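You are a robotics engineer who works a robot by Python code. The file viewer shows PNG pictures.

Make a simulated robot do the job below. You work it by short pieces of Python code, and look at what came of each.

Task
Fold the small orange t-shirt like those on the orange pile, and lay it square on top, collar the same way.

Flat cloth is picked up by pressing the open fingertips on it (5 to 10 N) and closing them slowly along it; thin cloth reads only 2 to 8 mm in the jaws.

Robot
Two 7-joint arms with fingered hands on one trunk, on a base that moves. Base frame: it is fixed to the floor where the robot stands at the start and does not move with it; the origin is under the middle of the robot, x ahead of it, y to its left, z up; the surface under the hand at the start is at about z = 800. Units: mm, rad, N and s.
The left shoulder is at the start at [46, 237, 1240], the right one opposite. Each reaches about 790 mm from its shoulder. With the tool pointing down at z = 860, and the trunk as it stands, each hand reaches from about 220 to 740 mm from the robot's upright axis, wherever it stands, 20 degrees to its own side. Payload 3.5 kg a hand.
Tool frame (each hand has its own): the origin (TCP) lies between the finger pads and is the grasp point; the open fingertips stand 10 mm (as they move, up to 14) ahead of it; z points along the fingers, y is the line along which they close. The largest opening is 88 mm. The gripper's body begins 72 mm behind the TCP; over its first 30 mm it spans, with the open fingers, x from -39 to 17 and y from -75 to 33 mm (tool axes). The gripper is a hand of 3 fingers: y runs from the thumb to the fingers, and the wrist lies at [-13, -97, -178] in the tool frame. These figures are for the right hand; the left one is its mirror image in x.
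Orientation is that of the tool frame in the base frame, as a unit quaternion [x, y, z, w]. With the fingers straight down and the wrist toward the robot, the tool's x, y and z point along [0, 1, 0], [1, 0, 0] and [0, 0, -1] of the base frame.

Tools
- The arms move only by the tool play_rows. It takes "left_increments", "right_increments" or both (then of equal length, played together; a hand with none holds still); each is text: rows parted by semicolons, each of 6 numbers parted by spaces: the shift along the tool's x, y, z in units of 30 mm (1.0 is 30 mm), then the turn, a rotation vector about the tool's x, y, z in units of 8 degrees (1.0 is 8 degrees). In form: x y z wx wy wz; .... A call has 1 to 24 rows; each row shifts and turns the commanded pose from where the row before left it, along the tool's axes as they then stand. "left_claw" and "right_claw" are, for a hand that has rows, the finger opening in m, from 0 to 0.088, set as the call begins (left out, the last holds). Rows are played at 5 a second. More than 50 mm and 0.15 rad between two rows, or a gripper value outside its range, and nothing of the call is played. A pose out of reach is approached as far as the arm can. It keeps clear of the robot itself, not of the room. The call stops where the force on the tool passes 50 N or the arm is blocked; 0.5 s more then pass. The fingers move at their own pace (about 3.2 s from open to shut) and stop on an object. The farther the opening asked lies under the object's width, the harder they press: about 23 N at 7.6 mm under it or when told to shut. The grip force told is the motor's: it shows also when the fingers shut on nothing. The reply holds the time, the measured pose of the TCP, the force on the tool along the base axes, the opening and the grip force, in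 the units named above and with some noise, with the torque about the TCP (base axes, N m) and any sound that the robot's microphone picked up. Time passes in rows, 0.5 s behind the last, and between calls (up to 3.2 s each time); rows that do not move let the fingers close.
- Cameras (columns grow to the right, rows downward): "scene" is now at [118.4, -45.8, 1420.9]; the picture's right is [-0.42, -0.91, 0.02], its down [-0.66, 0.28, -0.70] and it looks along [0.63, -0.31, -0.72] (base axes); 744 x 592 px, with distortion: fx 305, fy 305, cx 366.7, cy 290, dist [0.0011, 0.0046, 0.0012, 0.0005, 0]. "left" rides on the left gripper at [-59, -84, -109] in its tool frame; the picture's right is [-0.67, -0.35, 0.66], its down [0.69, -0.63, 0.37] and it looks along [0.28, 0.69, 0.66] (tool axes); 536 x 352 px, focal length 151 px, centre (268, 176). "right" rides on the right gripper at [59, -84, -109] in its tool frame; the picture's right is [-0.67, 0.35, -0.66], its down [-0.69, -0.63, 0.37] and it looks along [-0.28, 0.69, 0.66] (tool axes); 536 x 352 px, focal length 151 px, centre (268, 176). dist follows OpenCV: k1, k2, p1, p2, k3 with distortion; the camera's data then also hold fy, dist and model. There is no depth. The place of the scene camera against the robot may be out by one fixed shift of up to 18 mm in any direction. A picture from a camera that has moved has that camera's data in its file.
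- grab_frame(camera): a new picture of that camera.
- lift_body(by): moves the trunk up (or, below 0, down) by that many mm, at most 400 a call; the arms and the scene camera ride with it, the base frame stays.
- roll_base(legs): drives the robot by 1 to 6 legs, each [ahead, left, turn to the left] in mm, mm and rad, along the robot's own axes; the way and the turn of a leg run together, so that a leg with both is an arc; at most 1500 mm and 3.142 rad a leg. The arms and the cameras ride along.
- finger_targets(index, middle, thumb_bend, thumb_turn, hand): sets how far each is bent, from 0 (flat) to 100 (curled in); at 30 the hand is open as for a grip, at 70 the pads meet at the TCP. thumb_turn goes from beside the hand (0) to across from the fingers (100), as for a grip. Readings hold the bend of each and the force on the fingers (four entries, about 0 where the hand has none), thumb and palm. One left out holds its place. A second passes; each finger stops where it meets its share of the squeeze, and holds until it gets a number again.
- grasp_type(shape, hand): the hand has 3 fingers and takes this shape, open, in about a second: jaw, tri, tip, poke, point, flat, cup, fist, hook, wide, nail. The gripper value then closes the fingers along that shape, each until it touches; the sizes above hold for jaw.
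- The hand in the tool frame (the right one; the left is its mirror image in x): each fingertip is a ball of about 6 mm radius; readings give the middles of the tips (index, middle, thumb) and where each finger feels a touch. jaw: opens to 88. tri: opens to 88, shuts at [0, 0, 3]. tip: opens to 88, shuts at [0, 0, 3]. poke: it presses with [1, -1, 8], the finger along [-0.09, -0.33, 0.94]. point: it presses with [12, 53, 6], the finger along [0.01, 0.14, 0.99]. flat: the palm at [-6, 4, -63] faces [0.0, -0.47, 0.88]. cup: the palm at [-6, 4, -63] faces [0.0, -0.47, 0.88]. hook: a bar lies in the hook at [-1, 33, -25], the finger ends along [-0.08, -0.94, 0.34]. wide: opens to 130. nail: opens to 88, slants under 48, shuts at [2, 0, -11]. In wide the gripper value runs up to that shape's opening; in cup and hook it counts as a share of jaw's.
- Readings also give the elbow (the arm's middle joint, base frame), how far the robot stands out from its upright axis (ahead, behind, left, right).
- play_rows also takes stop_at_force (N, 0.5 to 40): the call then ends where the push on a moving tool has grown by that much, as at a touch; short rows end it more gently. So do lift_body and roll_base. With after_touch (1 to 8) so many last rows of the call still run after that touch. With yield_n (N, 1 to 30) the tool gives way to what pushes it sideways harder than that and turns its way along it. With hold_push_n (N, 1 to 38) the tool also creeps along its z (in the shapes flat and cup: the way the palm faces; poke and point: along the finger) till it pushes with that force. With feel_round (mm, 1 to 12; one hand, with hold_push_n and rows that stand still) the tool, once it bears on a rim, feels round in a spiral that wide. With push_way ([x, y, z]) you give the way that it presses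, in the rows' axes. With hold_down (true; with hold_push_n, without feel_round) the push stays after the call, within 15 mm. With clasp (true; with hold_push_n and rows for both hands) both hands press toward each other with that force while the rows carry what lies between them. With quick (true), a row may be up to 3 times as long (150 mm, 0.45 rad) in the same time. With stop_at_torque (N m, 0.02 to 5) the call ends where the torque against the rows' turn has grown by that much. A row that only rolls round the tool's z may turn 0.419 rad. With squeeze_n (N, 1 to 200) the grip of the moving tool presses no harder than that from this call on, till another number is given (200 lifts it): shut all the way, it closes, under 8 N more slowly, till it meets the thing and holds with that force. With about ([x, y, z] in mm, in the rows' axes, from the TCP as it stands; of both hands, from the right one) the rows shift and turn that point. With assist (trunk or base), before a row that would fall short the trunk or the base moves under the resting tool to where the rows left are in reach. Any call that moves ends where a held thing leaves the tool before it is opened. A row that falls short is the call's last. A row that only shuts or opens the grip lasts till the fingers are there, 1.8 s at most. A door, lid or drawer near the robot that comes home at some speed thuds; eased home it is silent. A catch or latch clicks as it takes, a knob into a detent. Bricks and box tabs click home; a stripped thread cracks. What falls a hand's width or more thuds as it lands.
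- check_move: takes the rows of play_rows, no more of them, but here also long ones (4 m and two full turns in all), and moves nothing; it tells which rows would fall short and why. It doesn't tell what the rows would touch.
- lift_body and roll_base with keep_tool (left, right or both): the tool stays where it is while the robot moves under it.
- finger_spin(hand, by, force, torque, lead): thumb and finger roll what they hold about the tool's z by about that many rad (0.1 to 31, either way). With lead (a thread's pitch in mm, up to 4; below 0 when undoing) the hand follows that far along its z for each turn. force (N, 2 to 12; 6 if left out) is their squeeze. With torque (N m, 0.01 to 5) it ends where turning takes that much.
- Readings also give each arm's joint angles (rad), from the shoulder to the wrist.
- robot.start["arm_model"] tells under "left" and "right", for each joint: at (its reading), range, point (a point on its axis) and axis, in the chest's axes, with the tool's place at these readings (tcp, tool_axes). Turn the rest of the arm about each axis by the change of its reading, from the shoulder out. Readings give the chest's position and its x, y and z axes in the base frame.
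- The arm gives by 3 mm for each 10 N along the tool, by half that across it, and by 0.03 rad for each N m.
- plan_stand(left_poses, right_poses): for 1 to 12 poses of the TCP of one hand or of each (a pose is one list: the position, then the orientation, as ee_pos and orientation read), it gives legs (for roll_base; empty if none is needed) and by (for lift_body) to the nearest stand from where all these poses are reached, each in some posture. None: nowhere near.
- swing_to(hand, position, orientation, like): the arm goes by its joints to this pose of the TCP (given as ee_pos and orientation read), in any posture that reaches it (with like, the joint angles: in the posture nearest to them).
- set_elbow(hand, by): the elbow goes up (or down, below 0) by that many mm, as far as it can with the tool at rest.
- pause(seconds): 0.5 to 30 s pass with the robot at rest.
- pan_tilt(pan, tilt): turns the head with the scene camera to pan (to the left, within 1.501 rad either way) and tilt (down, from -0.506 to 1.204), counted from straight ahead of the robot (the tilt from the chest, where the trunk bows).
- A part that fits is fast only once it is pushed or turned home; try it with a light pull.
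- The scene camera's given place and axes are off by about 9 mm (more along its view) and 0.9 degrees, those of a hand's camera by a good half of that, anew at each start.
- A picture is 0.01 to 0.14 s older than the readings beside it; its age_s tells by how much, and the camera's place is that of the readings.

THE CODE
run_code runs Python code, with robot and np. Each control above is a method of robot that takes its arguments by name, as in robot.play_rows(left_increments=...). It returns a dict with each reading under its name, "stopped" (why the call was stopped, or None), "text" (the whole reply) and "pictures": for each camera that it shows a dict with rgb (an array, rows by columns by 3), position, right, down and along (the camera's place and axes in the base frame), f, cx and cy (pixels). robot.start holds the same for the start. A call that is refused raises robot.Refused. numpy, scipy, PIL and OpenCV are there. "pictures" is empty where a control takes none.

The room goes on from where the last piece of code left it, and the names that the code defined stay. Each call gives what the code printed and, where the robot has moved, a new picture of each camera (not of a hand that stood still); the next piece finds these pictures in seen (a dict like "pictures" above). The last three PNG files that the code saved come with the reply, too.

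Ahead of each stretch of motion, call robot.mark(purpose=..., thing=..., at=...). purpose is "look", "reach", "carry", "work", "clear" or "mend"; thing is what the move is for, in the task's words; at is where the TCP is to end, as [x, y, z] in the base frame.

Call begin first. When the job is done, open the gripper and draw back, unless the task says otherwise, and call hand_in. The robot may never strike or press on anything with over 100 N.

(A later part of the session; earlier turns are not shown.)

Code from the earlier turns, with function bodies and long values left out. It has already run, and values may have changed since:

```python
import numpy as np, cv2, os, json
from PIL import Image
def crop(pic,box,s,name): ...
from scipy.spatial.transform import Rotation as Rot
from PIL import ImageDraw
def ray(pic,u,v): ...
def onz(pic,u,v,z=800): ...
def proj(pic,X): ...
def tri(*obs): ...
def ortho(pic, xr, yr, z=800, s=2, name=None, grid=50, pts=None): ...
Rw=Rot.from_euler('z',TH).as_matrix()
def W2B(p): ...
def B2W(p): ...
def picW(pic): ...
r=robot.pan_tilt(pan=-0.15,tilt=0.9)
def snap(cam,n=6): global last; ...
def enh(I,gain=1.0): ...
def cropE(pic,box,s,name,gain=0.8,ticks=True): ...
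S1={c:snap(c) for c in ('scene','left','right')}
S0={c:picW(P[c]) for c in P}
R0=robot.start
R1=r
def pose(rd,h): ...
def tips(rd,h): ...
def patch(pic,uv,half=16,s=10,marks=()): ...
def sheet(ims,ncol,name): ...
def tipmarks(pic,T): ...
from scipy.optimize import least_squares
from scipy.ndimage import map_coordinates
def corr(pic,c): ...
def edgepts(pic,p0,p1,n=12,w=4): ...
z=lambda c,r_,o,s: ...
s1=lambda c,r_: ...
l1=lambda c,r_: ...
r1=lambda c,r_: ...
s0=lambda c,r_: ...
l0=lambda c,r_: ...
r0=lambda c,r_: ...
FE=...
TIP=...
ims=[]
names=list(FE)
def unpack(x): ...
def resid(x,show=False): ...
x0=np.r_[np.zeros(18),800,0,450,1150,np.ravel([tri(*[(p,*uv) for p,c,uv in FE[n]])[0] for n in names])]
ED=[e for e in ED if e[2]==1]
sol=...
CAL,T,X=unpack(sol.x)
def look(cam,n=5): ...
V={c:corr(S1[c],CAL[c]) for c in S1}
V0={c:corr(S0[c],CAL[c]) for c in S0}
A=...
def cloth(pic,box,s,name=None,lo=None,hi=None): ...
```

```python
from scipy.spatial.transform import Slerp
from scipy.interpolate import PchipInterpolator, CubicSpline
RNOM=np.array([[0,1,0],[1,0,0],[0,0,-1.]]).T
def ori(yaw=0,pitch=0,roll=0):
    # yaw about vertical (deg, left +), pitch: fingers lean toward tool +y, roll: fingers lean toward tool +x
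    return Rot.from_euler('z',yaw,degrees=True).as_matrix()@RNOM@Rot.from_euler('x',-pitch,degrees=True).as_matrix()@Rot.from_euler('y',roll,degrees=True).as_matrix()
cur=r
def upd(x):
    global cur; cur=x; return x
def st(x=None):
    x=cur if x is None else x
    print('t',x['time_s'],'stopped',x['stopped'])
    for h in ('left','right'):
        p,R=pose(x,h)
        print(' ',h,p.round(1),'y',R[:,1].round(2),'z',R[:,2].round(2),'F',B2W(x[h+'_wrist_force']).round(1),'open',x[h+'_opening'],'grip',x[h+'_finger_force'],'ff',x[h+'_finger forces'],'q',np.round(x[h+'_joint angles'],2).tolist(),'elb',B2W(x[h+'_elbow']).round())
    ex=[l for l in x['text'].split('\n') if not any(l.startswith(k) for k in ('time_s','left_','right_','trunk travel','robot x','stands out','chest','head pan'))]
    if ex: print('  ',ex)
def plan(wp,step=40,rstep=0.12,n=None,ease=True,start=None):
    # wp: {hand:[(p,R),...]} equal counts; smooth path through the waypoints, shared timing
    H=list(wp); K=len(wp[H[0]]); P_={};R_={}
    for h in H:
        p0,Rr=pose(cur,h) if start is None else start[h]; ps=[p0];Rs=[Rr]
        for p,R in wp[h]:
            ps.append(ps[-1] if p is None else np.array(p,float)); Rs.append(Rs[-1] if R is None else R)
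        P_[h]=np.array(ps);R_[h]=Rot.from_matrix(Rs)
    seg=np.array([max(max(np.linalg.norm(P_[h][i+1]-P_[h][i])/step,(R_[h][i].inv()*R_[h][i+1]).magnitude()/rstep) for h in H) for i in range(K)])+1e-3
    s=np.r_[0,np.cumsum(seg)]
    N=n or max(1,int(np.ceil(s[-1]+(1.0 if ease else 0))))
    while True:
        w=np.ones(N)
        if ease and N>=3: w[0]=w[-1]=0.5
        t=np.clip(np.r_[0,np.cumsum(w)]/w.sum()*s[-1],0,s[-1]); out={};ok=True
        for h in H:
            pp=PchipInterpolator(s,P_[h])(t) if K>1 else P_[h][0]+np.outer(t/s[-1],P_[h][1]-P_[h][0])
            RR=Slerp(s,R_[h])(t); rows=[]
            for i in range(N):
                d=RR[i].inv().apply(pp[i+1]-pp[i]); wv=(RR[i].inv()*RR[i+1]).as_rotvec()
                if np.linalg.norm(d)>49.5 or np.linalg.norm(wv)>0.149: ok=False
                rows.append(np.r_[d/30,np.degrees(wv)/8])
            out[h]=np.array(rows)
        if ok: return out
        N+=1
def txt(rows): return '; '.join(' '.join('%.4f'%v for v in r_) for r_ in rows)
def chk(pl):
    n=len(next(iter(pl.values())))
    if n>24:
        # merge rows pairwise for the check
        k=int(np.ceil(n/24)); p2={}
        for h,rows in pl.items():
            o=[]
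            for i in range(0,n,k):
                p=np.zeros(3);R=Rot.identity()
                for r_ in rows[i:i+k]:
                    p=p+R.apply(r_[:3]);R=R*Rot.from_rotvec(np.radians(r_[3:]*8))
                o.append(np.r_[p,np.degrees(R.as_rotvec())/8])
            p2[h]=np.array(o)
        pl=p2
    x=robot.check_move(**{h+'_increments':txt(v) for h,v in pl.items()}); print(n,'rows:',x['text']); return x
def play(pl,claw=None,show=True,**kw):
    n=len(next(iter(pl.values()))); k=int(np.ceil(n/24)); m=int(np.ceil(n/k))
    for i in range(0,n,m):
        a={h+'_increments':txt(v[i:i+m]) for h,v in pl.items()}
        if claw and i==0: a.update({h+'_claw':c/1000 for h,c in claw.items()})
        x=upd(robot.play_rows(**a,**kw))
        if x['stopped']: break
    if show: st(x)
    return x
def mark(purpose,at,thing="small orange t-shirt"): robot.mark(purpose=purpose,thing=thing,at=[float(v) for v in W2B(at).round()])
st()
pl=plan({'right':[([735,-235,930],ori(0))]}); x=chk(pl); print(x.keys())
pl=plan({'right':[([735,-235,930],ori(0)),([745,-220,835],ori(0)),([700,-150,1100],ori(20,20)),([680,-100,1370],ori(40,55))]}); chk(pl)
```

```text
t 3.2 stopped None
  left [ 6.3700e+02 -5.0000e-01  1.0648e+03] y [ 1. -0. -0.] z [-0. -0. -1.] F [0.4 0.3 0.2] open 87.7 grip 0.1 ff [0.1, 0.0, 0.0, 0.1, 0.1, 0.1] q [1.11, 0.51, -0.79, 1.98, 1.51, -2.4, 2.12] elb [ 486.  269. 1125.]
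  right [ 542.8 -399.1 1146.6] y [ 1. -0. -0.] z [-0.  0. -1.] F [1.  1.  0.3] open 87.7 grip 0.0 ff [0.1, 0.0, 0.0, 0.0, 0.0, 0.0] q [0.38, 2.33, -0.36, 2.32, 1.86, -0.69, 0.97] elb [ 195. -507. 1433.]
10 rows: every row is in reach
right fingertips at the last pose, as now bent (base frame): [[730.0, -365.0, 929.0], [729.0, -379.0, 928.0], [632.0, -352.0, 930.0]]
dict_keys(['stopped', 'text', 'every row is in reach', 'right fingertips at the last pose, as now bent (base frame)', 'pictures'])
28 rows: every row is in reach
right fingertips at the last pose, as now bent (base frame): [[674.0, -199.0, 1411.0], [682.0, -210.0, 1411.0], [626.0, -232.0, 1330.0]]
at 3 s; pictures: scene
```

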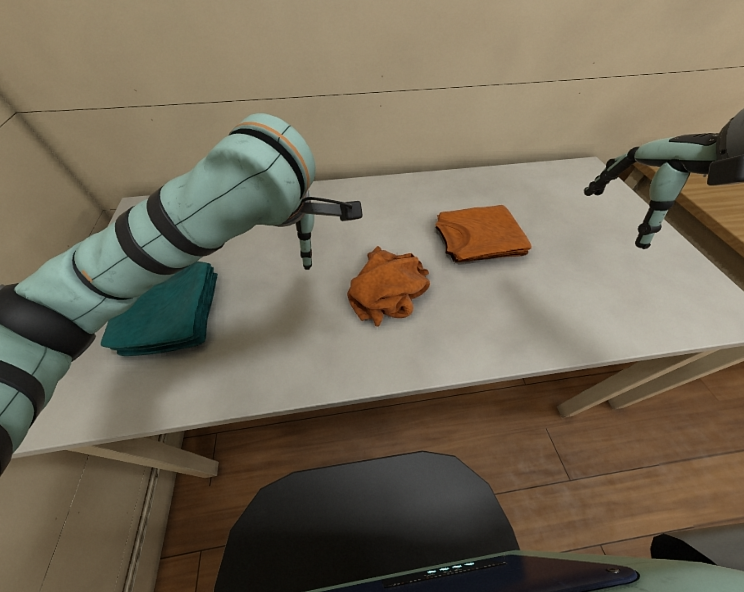

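```python
np.set_printoptions(suppress=True,linewidth=200)
mark('reach',[745,-220,835])
play(plan({'right':[([725,-285,910],ori(0))]}),claw={'right':60})
V={c:look(c) for c in ('right','scene')}
cropE(V['right'],(40,40,320,300),4,'a.png')
cloth(V['right'],(40,40,320,300),4,'b.png')
```

```text
t 6.5 stopped None
  left [ 637.    -0.1 1064.7] y [ 1. -0. -0.] z [-0. -0. -1.] F [-0.1  0.3  0.3] open 87.7 grip 0.0 ff [0.1, 0.0, 0.0, 0.0, 0.1, 0.0] q [1.1, 0.51, -0.78, 1.99, 1.52, -2.41, 2.13] elb [ 486.  269. 1124.]
  right [ 724.7 -284.7  911.6] y [ 1. -0. -0.] z [-0.  0. -1.] F [ 1.5 -0.3  0.6] open 61.5 grip 0.0 ff [0.0, 0.0, 0.0, 0.1, 0.1, 0.0] q [0.74, 0.86, -0.74, 1.66, 1.0, -1.36, 1.22] elb [ 397. -471. 1092.]
   ["right joints allow a turn about the tool's z of: [2.094, -1.92]"]
at 7 s; pictures: scene, right, a.png, b.png
```

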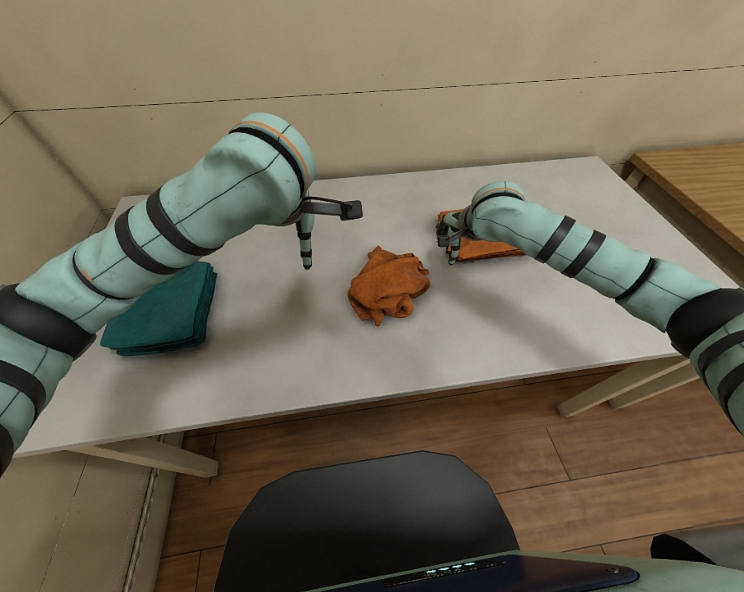

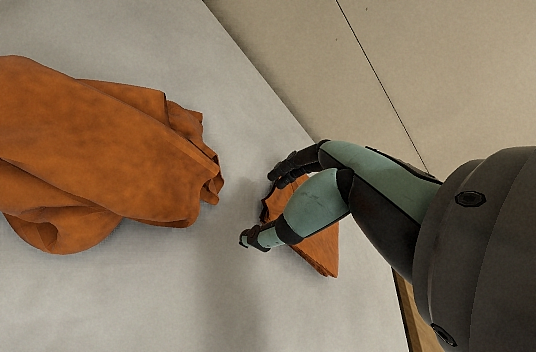

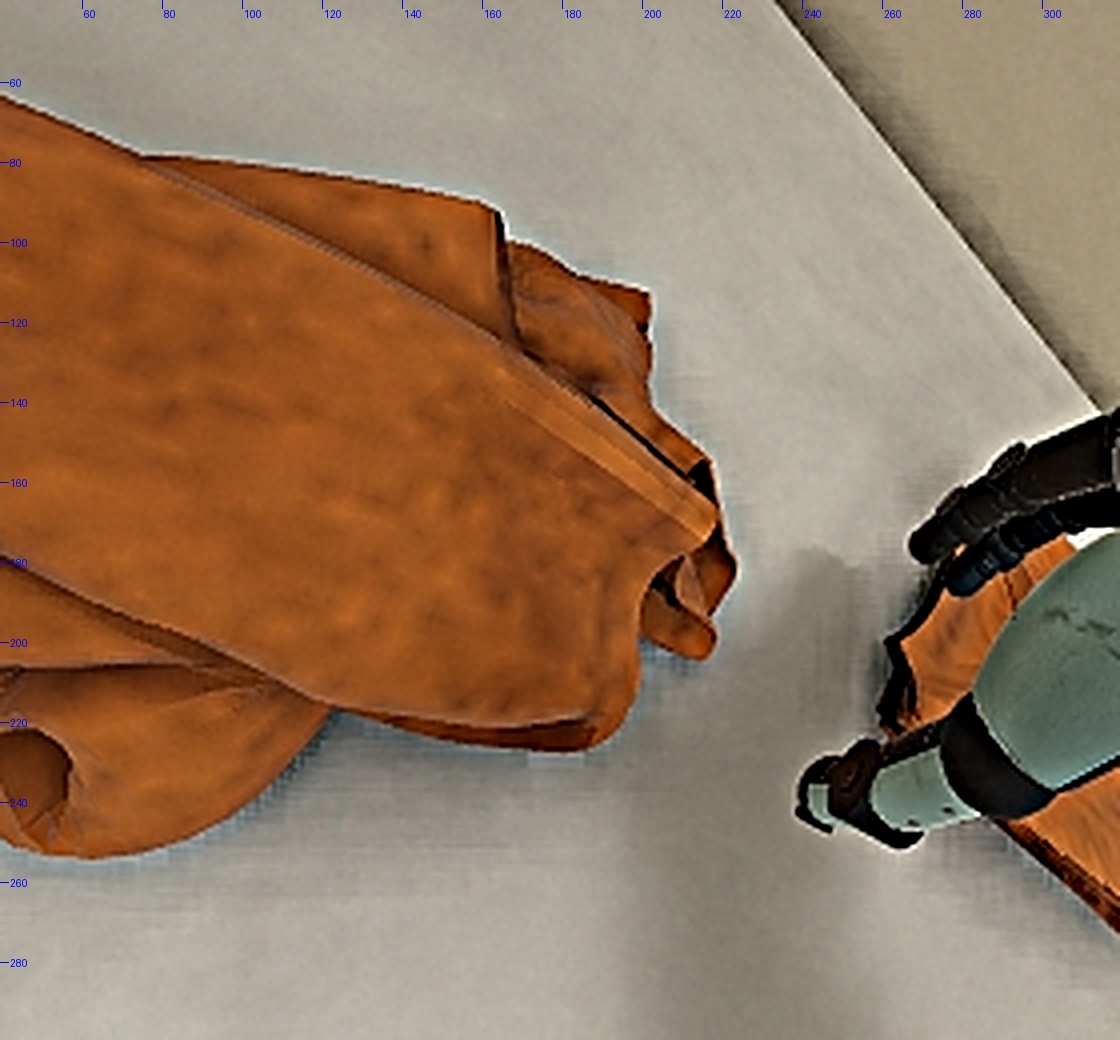

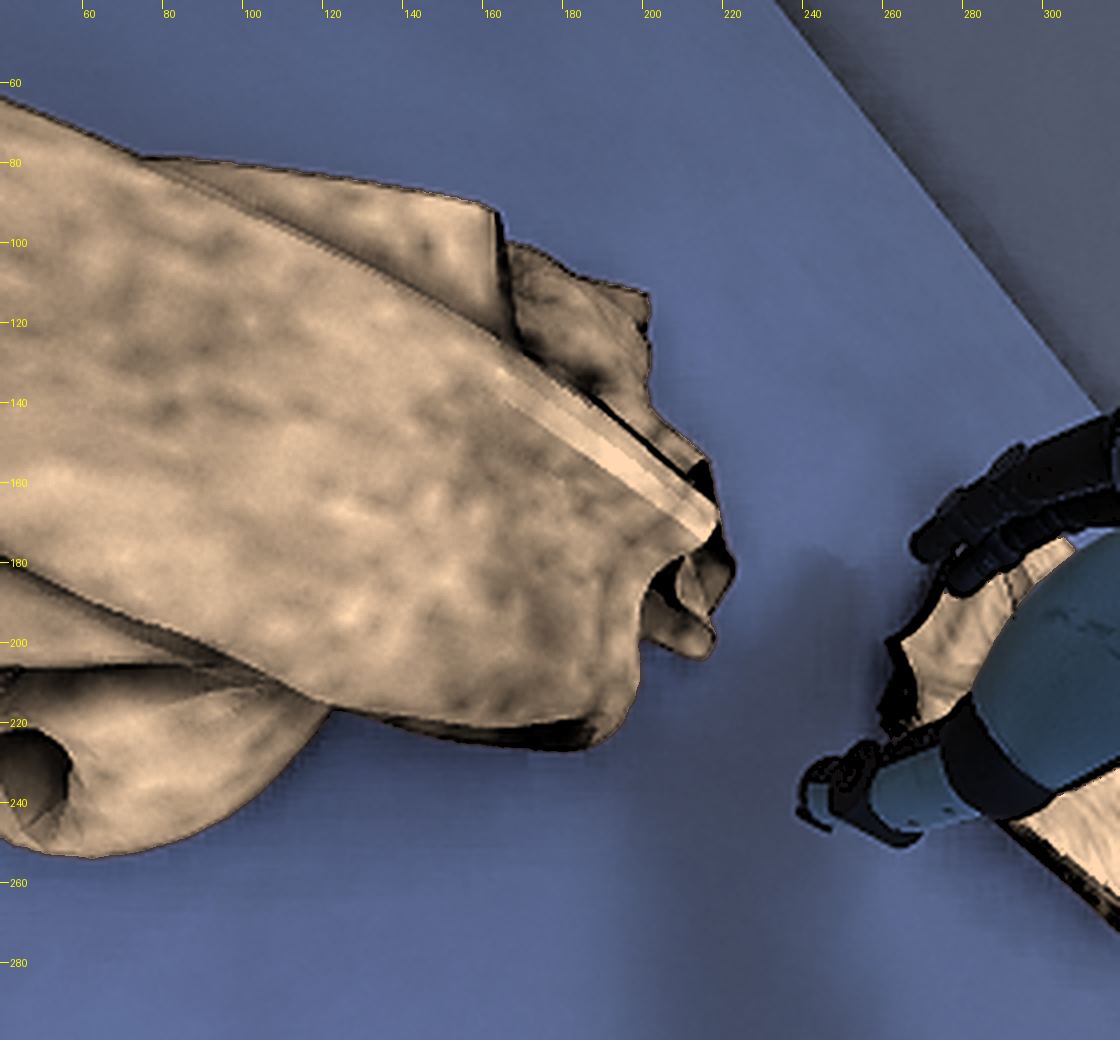

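```python
VS=corr(S1['scene'],CAL['scene']);VL=corr(S1['left'],CAL['left']);VR=corr(S1['right'],CAL['right'])
print(tri((V['right'],218,171),(VL,400.5,110),(VS,416.5,257.5)))
print(tri((V['right'],213,154),(VL,390.5,111.5),(VS,410.5,253)))
print(tri((V['right'],162,91),(VL,350.5,139),(VS,376,253.5),(VR,163,103.5)))
print(tri((V['right'],202,112),(VL,343,132.5),(VS,377.5,246),(VR,183,111)))
print(tri((V['right'],201,187),(VL,409,121),(VS,416.5,269)))
print(tri((V['right'],193,222),(VL,439,122),(VS,427,280)))
A=[enh(ortho(v,(660,820),(-290,-130),850,5,None,20),.6) for v in (V['right'],VL)]
sheet(A,2,'a.png')
```

```text
(array([ 755.9, -236.4,  851.6]), [0.4, 0.4, 0.8])
(array([ 757.3, -218.9,  868.7]), [0.3, 0.2, 0.2])
(array([ 769.8, -138. ,  870. ]), [1.3, 2.2, 2.4, 1.3])
(array([ 839.5, -155.4,  821.1]), [2.3, 1.4, 2.5, 2.0])
(array([ 738.1, -235.3,  828.4]), [1.6, 0.3, 1.3])
(array([ 700.1, -253. ,  828.3]), [3.8, 1.2, 3.0])
at 7 s; pictures: a.png
```

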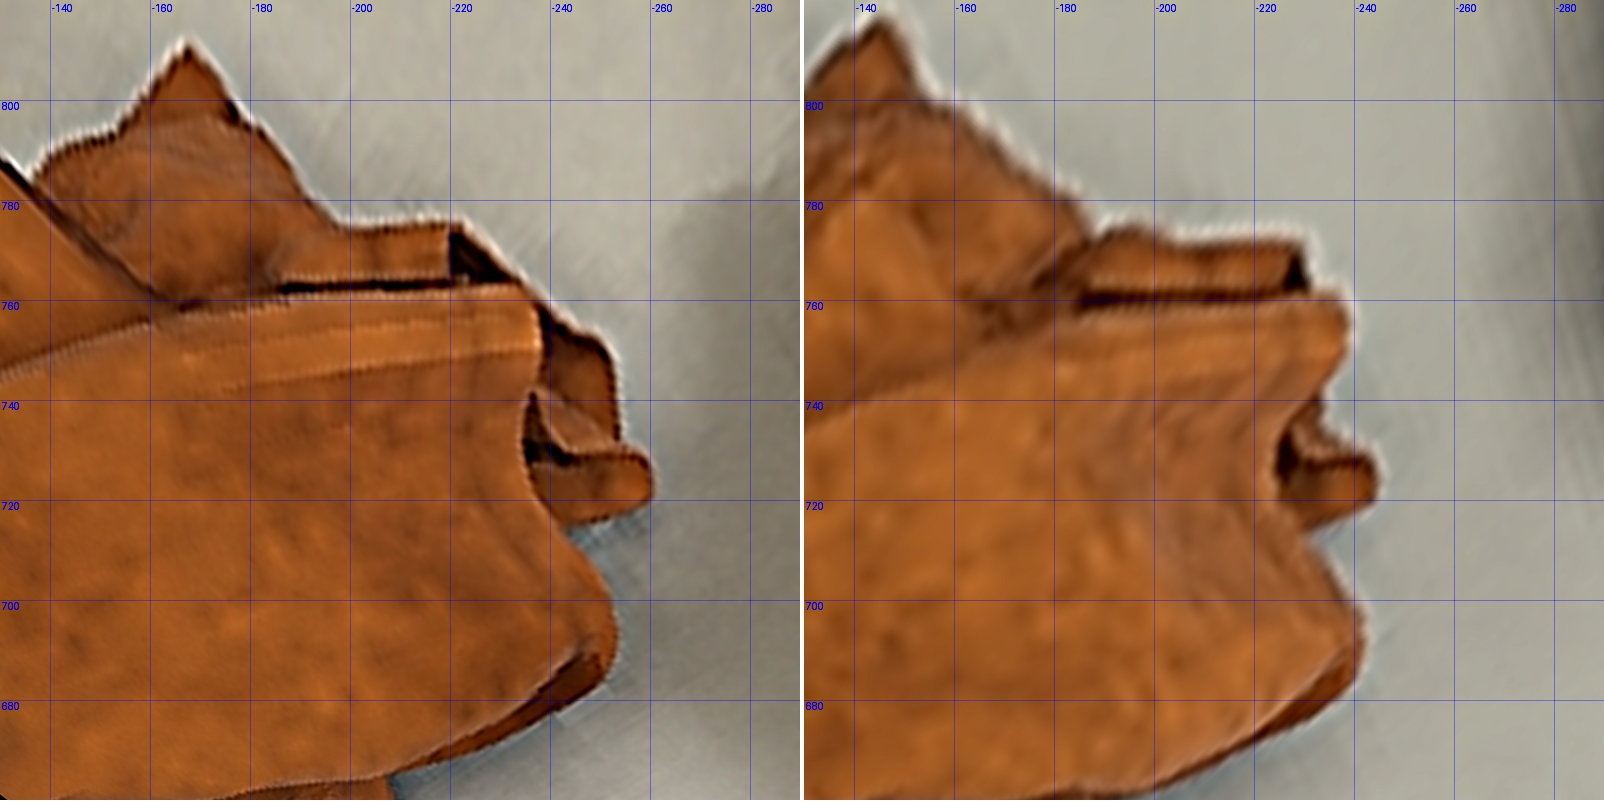

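```python
mark('reach',[757,-206,857])
play(plan({'right':[([752,-215,895],ori(0)),([757,-206,856],ori(0))]},step=25),claw={'right':40})
V={c:look(c,3) for c in ('right',)}
cropE(V['right'],(150,100,350,300),5,'a.png')
```

```text
t 8.2 stopped None
  left [ 637.     0.2 1064.8] y [ 1. -0.  0.] z [ 0.  0. -1.] F [-0.3  0.5  0.2] open 87.7 grip 0.1 ff [0.0, 0.0, 0.0, 0.0, 0.1, 0.0] q [1.11, 0.51, -0.79, 1.99, 1.52, -2.41, 2.13] elb [ 486.  269. 1124.]
  right [ 757.5 -205.4  855.4] y [ 1. -0. -0.] z [-0. -0. -1.] F [1.  0.4 0.2] open 38.8 grip 0.1 ff [0.1, 0.0, 0.0, 0.0, 0.0, 0.1] q [0.83, 0.58, -0.84, 1.36, 0.82, -1.28, 1.23] elb [ 433. -394. 1062.]
   ["right joints allow a turn about the tool's z of: [1.396, -1.396]"]
at 8 s; pictures: scene, right, a.png
```

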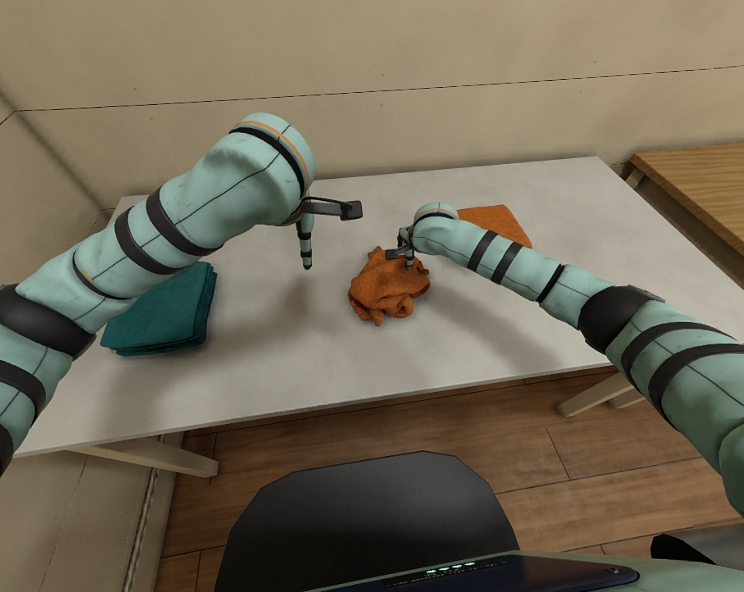

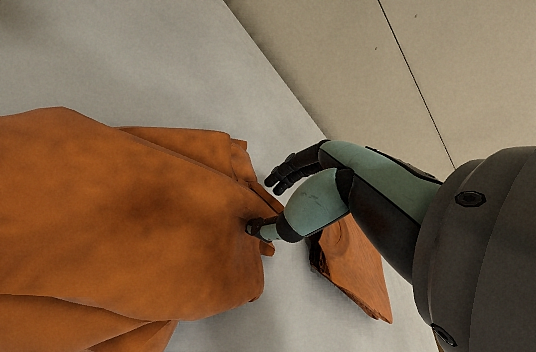

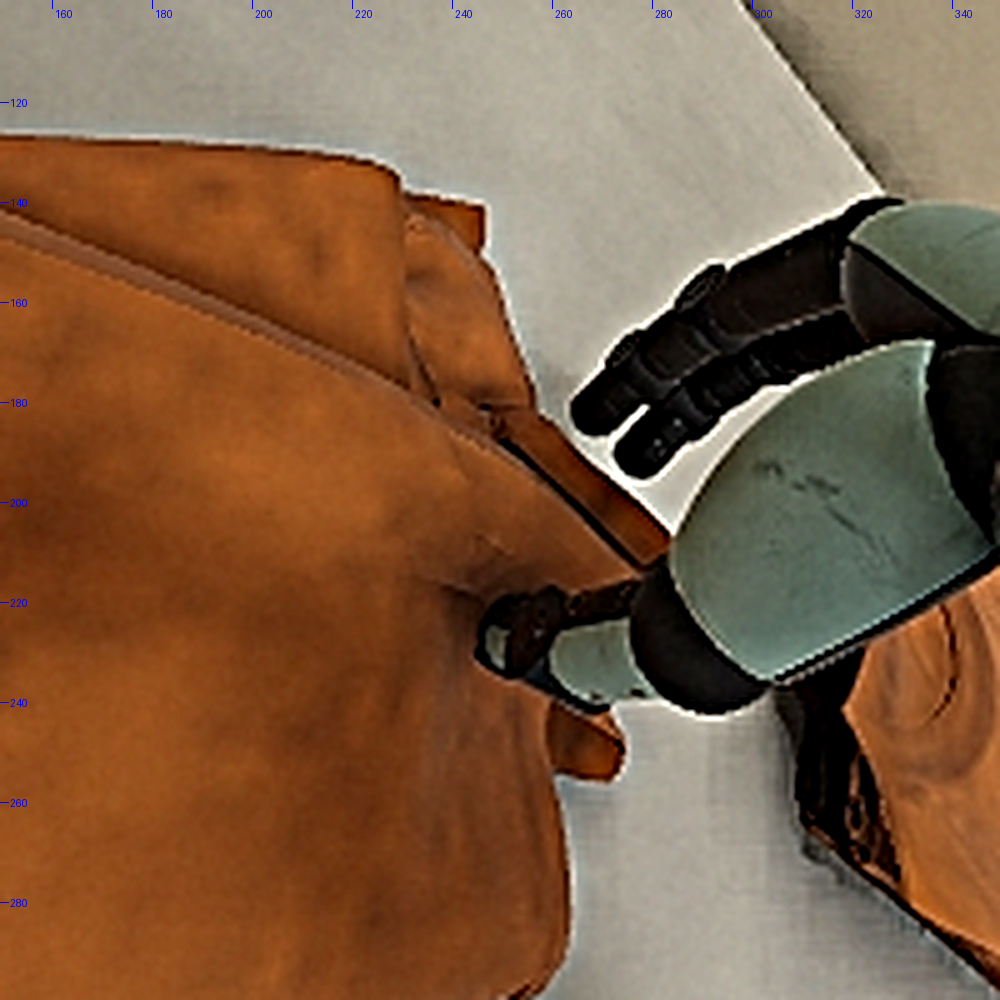

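```python
def still(hands,n): return {h:np.zeros((n,6)) for h in hands}
mark('reach',[757,-206,856])
play(still(['right'],1),claw={'right':0})
wp={'right':[([750,-195,960],ori(0,0)),([725,-140,1150],ori(15,20)),([700,-90,1370],ori(35,50))],
    'left':[([620,40,1070],ori(-10,10)),([580,110,1085],ori(-28,25)),([550,160,1100],ori(-45,40))]}
pl=plan(wp,step=35); x=chk(pl)
V={c:look(c,3) for c in ('right',)}
cropE(V['right'],(150,100,350,300),5,'a.png')
```

```text
t 10.3 stopped None
  left [ 637.     0.2 1064.7] y [ 1. -0. -0.] z [-0. -0. -1.] F [-0.3  0.6  0.2] open 87.7 grip 0.0 ff [0.0, 0.0, 0.1, 0.0, 0.0, 0.1] q [1.1, 0.51, -0.78, 1.99, 1.52, -2.41, 2.13] elb [ 486.  269. 1124.]
  right [ 757.5 -205.5  855.5] y [ 1. -0. -0.] z [-0. -0. -1.] F [1.  0.5 0.3] open 0.0 grip 23.1 ff [0.0, 0.1, 0.0, 0.1, 0.0, 0.1] q [0.83, 0.58, -0.84, 1.36, 0.82, -1.28, 1.23] elb [ 433. -394. 1063.]
   ["right joints allow a turn about the tool's z of: [1.396, -1.396]"]
17 rows: every row is in reach
left fingertips at the last pose, as now bent (base frame): [[587.0, 26.0, 1131.0], [599.0, 33.0, 1131.0], [547.0, 91.0, 1068.0]]
right fingertips at the last pose, as now bent (base frame): [[671.0, -204.0, 1369.0], [678.0, -215.0, 1370.0], [666.0, -213.0, 1359.0]]
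at 11 s; pictures: scene, right, a.png
```

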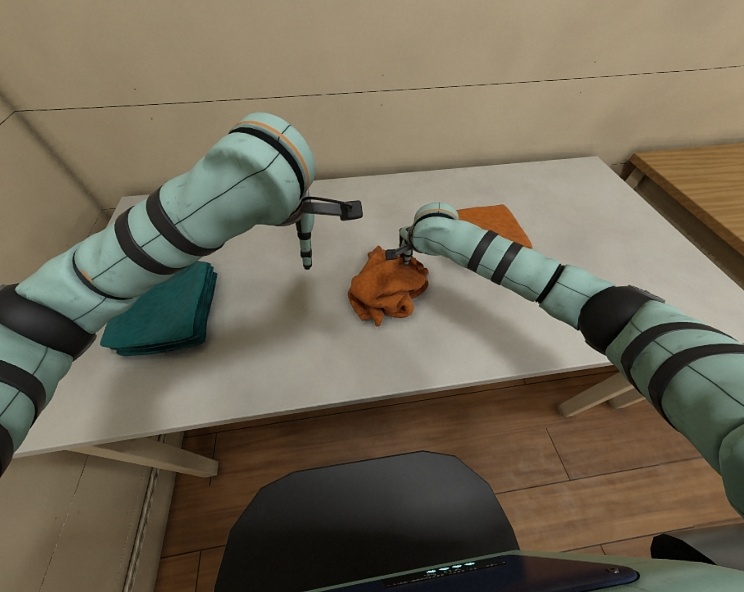

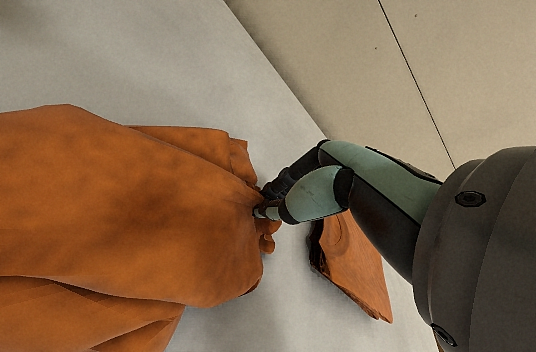

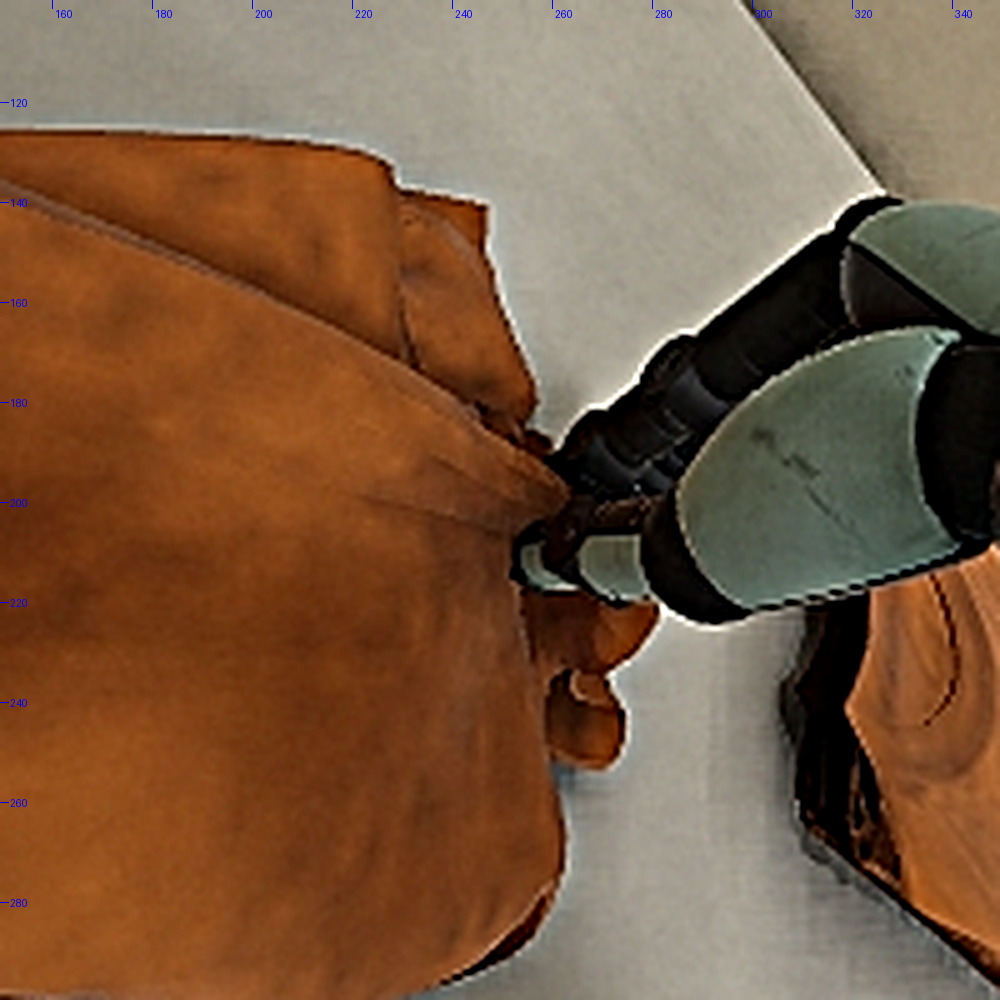

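```python
mark('work',[700,-90,1370])
play({h:v[:5] for h,v in pl.items()})
```

```text
t 12.8 stopped None
  left [ 610.4   57.1 1074.4] y [ 0.94 -0.23  0.23] z [ 0.22 -0.06 -0.97] F [ 0.4 -0.9 -0.6] open 87.7 grip 0.1 ff [0.0, 0.1, 0.0, 0.1, 0.0, 0.0] q [0.84, 0.73, -0.64, 2.34, 1.19, -2.06, 1.67] elb [ 430.  351. 1091.]
  right [ 743.3 -185.3 1002.5] y [0.99 0.06 0.08] z [ 0.08  0.01 -1.  ] F [ 0.7 -0.4  0.6] open 0.0 grip 23.3 ff [0.1, 0.1, 0.0, 0.0, 0.0, 0.0] q [0.94, 0.7, -0.73, 1.71, 1.06, -1.64, 1.36] elb [ 448. -418. 1108.]
   ["left joints allow a turn about the tool's z of: [5.411, -0.349]", "right joints allow a turn about the tool's z of: [1.222, -2.269]"]
at 13 s; pictures: scene, right, left
```

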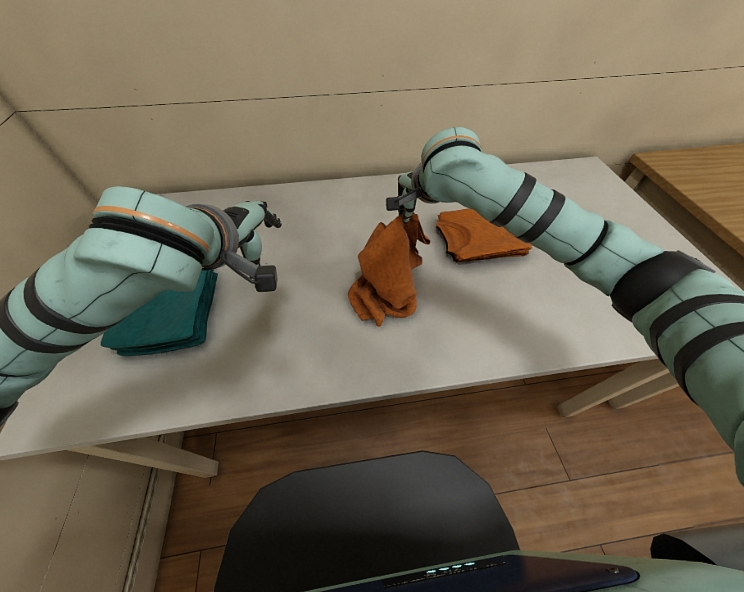

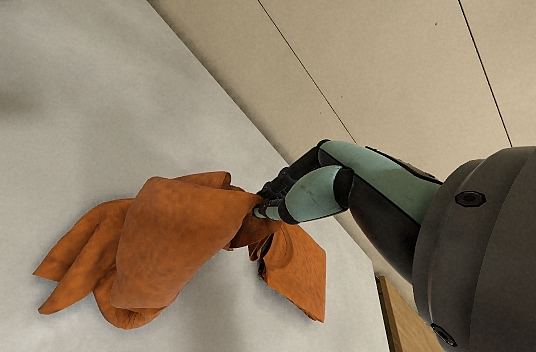

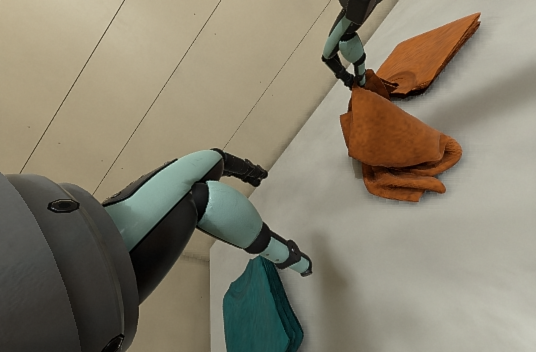

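```python
play({h:v[5:] for h,v in pl.items()})
upd(robot.pan_tilt(pan=0.0,tilt=0.68))
V={c:look(c,4) for c in ('scene','left','right')}
```

```text
t 15.5 stopped None
  left [ 580.9  107.8 1085.1] y [ 0.81 -0.41  0.41] z [ 0.37 -0.19 -0.91] F [ 1.4  0.3 -0.6] open 87.7 grip 0.0 ff [0.1, 0.0, 0.0, 0.0, 0.1, 0.1] q [0.39, 0.68, -0.2, 2.52, 1.11, -1.7, 0.98] elb [ 327.  375. 1018.]
  right [ 721.  -136.7 1160.1] y [0.89 0.26 0.37] z [ 0.36  0.1  -0.93] F [0.9 0.9 1.6] open 0.0 grip 23.4 ff [0.1, 0.0, 0.0, 0.1, 0.0, 0.0] q [1.09, 0.75, -0.61, 1.98, 1.12, -1.68, 1.34] elb [ 466. -423. 1156.]
   ['left hand out of reach, approached as far as the arm can: row 5 (row 5: joint 4 at its end (1 is at the shoulder); short by 7.0 mm and 0.035 rad)', "left joints allow a turn about the tool's z of: [5.236, 0.0]", "right joints allow a turn about the tool's z of: [0.873, -2.967]"]
at 18 s; pictures: scene, right, left
```

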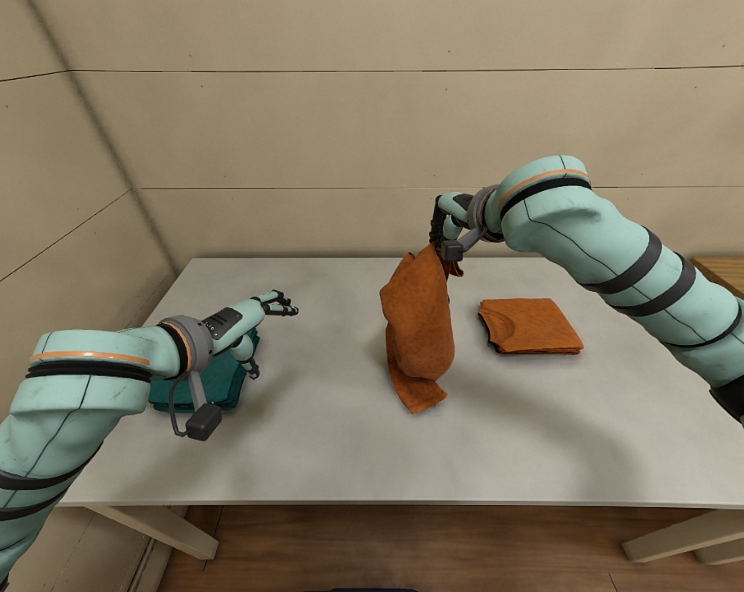

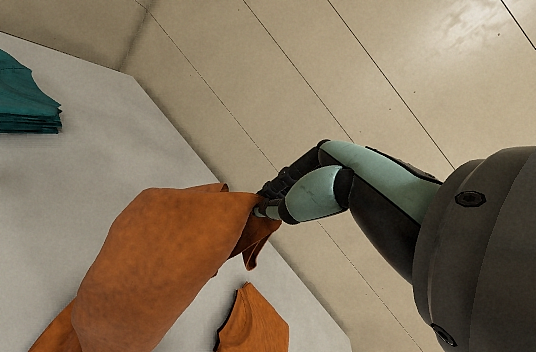

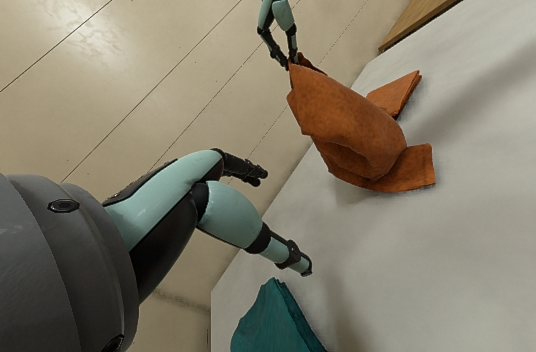

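```python
cropE(V['scene'],(350,190,510,430),4.5,'a.png')
cropE(V['left'],(260,20,460,210),5,'b.png')
cropE(V['right'],(10,160,320,352),4,'c.png')
```

```text
at 18 s; pictures: a.png, b.png, c.png
```

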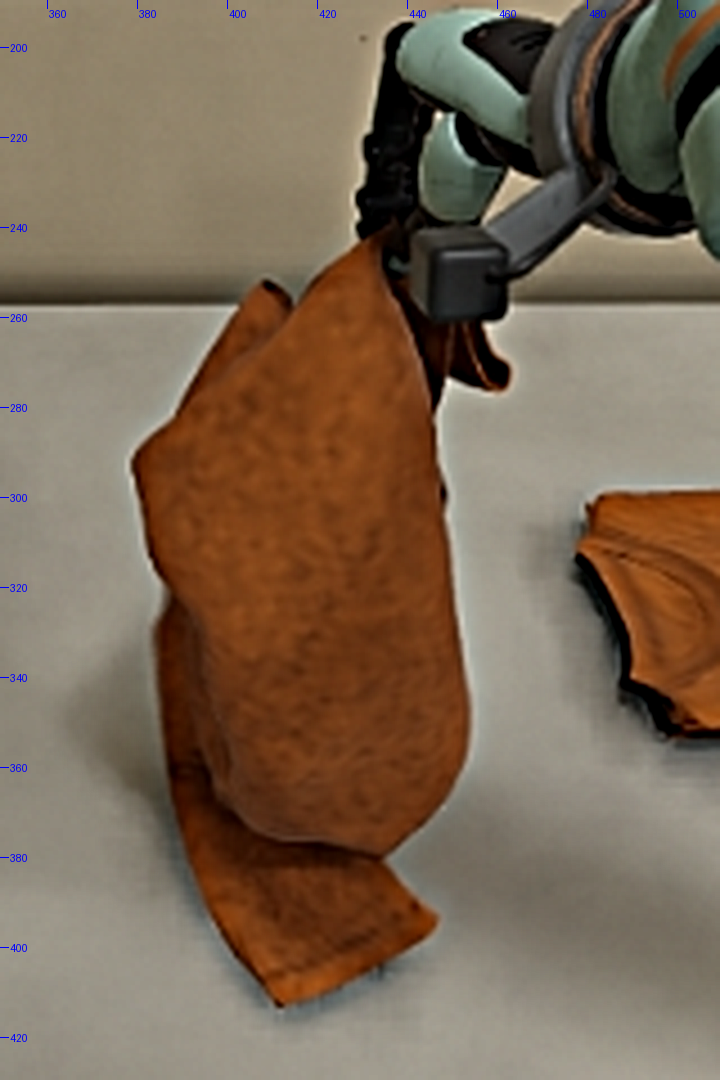

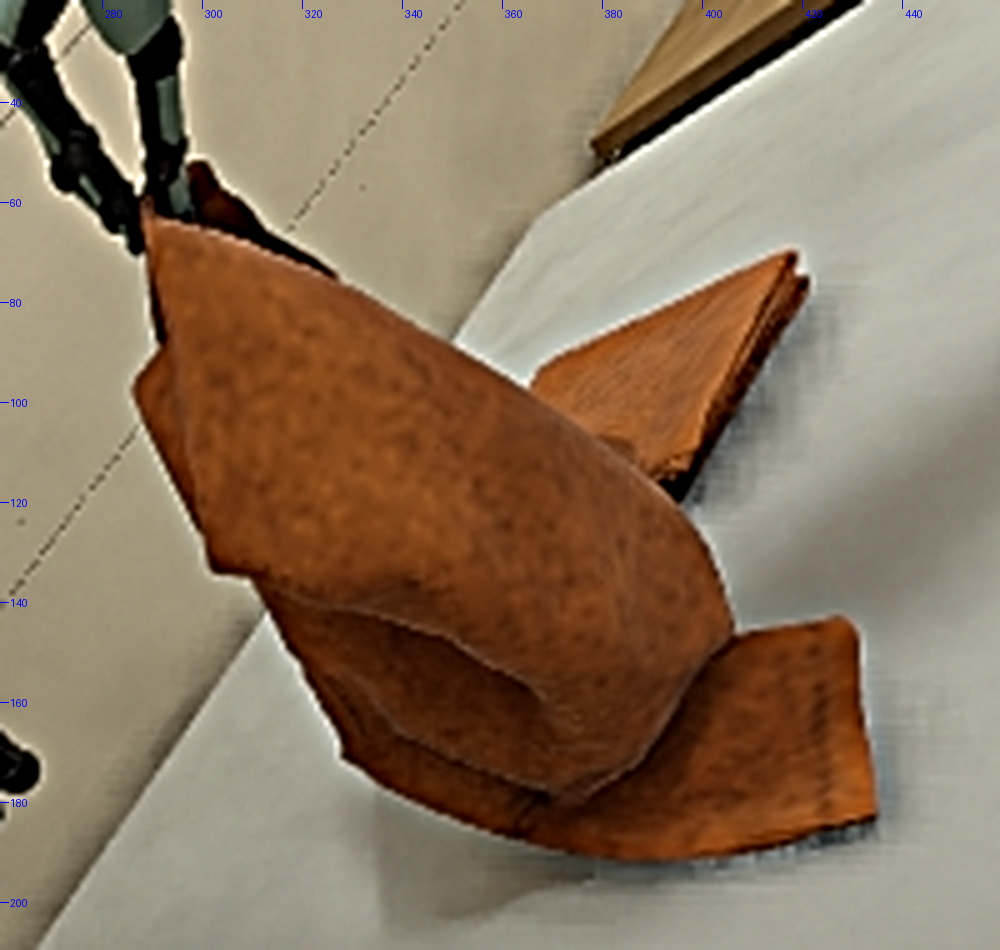

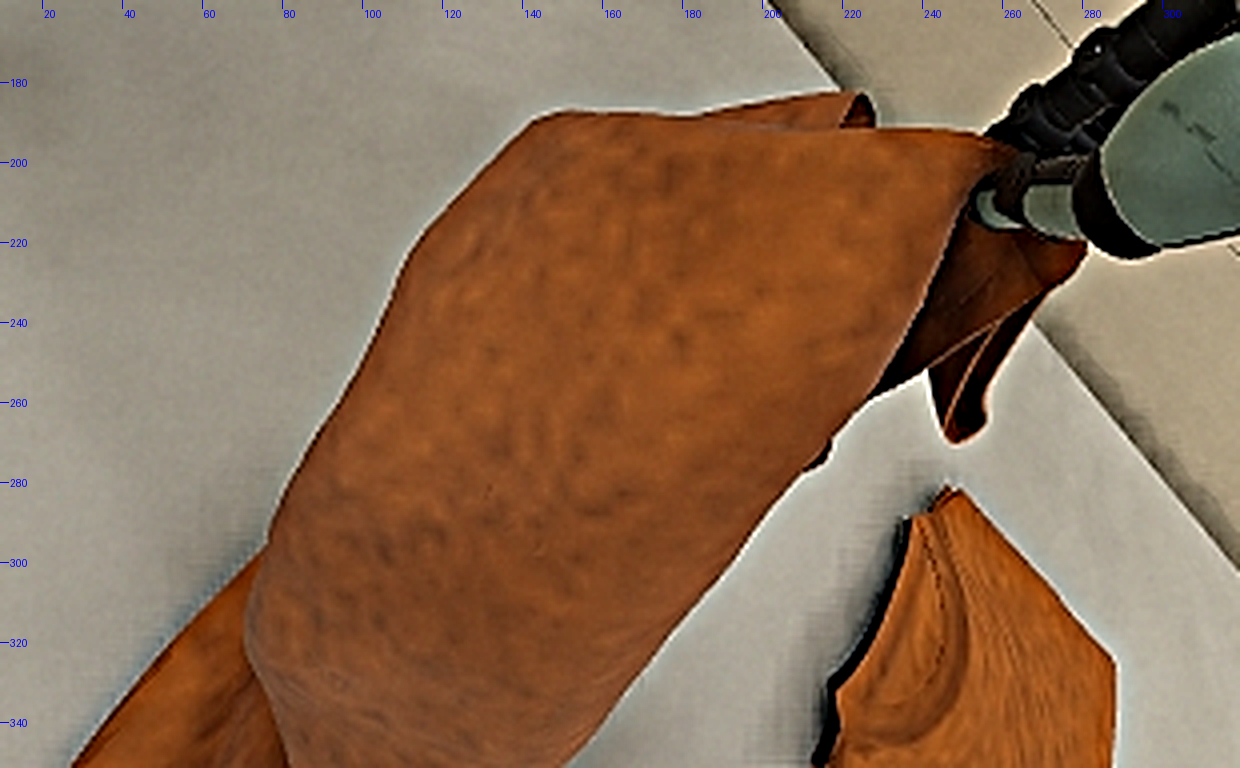

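```python
sc=lambda c,r_:(V['scene'],*z(c,r_,(350,190),4.5)); lf=lambda c,r_:(V['left'],*z(c,r_,(260,20),5)); rt=lambda c,r_:(V['right'],*z(c,r_,(10,160),4))
print('sleeve top corner',tri(sc(281,1005),lf(875,816)))
print('sleeve low corner',tri(sc(437,920),lf(850,620)))
print('seam',tri(sc(171,767),lf(520,832)))
print('kink',tri(sc(155,622),lf(343,755)))
print('corner2',tri(sc(133,460),lf(213,570),rt(540,115)))
print('corner3',tri(sc(266,281),lf(135,385),rt(855,92)))
AM=robot.start['arm_model']
def chest(x=None):
    x=cur if x is None else x
    return B2W(x['chest position']), Rw.T@np.array(x['chest axes']).T
def fk(h,q,ch=None):
    m=AM[h]; c,Rc=ch or chest(); R=np.eye(3); t=np.zeros(3); pts=[];axs=[]
    for i in range(7):
        p=R@np.array(m['point'][i])+t; a=R@np.array(m['axis'][i]); pts.append(p);axs.append(a)
        Ri=Rot.from_rotvec(a*(q[i]-m['at'][i])).as_matrix(); R=Ri@R; t=Ri@(t-p)+p
    p=R@np.array(m['tcp'])+t; Rt=R@np.array(m['tool_axes']).T
    return c+Rc@p,Rc@Rt,np.array(pts)@Rc.T+c,np.array(axs)@Rc.T
for h in ('left','right'):
    p,R,pts,_=fk(h,cur[h+'_joint angles']); print(h,p.round(1),pose(cur,h)[0].round(1),np.degrees(Rot.from_matrix(R.T@pose(cur,h)[1]).magnitude()).round(2)); print(pts.round())
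def ik(h,p,R,q0,ch=None,it=60):
    q=np.array(q0,float); lo,hi=np.array(AM[h]['range']).T
    for k in range(it):
        pp,RR,pts,ax=fk(h,q,ch); e=np.r_[(np.array(p)-pp)/300,Rot.from_matrix(R@RR.T).as_rotvec()]
        if np.linalg.norm(e)<1e-3: break
        J=np.vstack([np.cross(ax,pp-pts).T/300,ax.T]); w=np.ones(7)
        for _ in range(2):
            Jw=J*w; dq=w*(Jw.T@np.linalg.solve(Jw@Jw.T+1e-3*np.eye(6),e))
            w=np.where(((q+dq>hi)&(dq>0))|((q+dq<lo)&(dq<0)),0.02,w)
        q=np.clip(q+dq*min(1,0.3/np.abs(dq).max()),lo,hi)
    return q,np.linalg.norm(e[:3])*300,np.linalg.norm(e[3:])
def sim(pl,ch=None,start=None,q0=None,every=3):
    res={}
    for h,rows in pl.items():
        p,R=pose(cur,h) if start is None else start[h]; q=np.array(cur[h+'_joint angles'] if q0 is None else q0[h]); lo,hi=np.array(AM[h]['range']).T
        for i,r_ in enumerate(rows):
            p=p+R@r_[:3]*30; R=R@Rot.from_rotvec(np.radians(r_[3:]*8)).as_matrix(); q,ep,er=ik(h,p,R,q,ch)
            if i%every==0 or i==len(rows)-1 or ep>2:
                pts=fk(h,q,ch)[2]; print(h,i,p.round(),'q',q.round(2),'margin %.2f'%min((q-lo).min(),(hi-q).min()),'elb',pts[3].round(),'wr',pts[5].round(),'ERR %.0f %.2f'%(ep,er) if ep>2 or er>.02 else '')
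        res[h]=q
    return res
```

```text
sleeve top corner (array([ 616.6, -119.2,  796.9]), [2.6, 2.6])
sleeve low corner (array([ 634.8, -189.5,  838.9]), [0.9, 0.9])
seam (array([725.3, -70.3, 831.7]), [1.6, 1.6])
kink (array([759.9, -56.6, 914.6]), [8.9, 8.9])
corner2 (array([ 713.3,  -44.2, 1056.2]), [2.0, 1.6, 0.6])
corner3 (array([ 743.4,  -94.6, 1121.2]), [2.2, 0.9, 1.4])
left [ 579.2  110.  1087.1] [ 581.   108.1 1085.6] 0.1
[[ 198.  133. 1230.]
 [ 206.  200. 1231.]
 [ 234.  255. 1166.]
 [ 328.  376. 1018.]
 [ 383.  321. 1074.]
 [ 441.  195. 1210.]
 [ 484.  173. 1183.]]
right [ 718.7 -135.2 1162.3] [ 721.  -136.7 1160.3] 0.11
[[ 197. -213. 1231.]
 [ 215. -277. 1240.]
 [ 285. -326. 1212.]
 [ 467. -421. 1157.]
 [ 520. -352. 1197.]
 [ 572. -190. 1291.]
 [ 617. -177. 1263.]]
at 18 s; pictures: none, as the robot has not moved
```

```python
wp={'right':[([720,-137,1250],ori(15,25)),([720,-137,1345],ori(15,28))],
    'left':[([640,100,1060],ori(-18,15,-35)),([700,60,1020],ori(-5,0,-75))]}
pl=plan(wp,step=30); chk(pl); sim(pl)
```

```text
13 rows: every row is in reach
left fingertips at the last pose, as now bent (base frame): [[746.0, -81.0, 1025.0], [748.0, -79.0, 1011.0], [651.0, -53.0, 1020.0]]
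right fingertips at the last pose, as now bent (base frame): [[689.0, -257.0, 1343.0], [692.0, -269.0, 1343.0], [679.0, -262.0, 1338.0]]
right 0 [ 721. -137. 1169.] q [ 1.1   0.76 -0.6   1.97  1.14 -1.68  1.33] margin 0.54 elb [ 468. -422. 1161.] wr [ 574. -192. 1298.] 
right 3 [ 720. -137. 1221.] q [ 1.2   0.77 -0.57  1.95  1.23 -1.76  1.36] margin 0.56 elb [ 479. -417. 1190.] wr [ 569. -192. 1344.] 
right 6 [ 720. -137. 1268.] q [ 1.3   0.78 -0.54  1.91  1.31 -1.82  1.38] margin 0.60 elb [ 486. -411. 1219.] wr [ 565. -192. 1387.] 
right 9 [ 720. -137. 1312.] q [ 1.4   0.78 -0.52  1.86  1.38 -1.86  1.37] margin 0.66 elb [ 491. -404. 1246.] wr [ 562. -193. 1426.] 
right 12 [ 720. -137. 1345.] q [ 1.47  0.78 -0.5   1.8   1.42 -1.88  1.36] margin 0.71 elb [ 493. -398. 1267.] wr [ 560. -193. 1457.] 
left 0 [ 587.  108. 1083.] q [ 0.4   0.68 -0.18  2.47  1.14 -1.65  0.97] margin 0.05 elb [ 329.  374. 1017.] wr [ 454.  199. 1207.] 
left 3 [ 621.  104. 1069.] q [ 0.41  0.64 -0.11  2.21  1.36 -1.48  0.88] margin 0.30 elb [ 333.  366. 1013.] wr [ 516.  231. 1188.] 
left 6 [ 652.   96. 1054.] q [ 0.42  0.56 -0.07  1.97  1.53 -1.36  0.82] margin 0.55 elb [ 339.  346. 1002.] wr [ 567.  253. 1151.] 
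left 9 [ 679.   80. 1036.] q [ 0.43  0.43 -0.05  1.76  1.62 -1.25  0.8 ] margin 0.75 elb [342. 313. 986.] wr [ 599.  254. 1101.] 
left 12 [ 700.   60. 1020.] q [ 0.44  0.32 -0.03  1.6   1.69 -1.16  0.78] margin 0.72 elb [345. 282. 975.] wr [ 619.  243. 1054.]
at 18 s; pictures: scene
```

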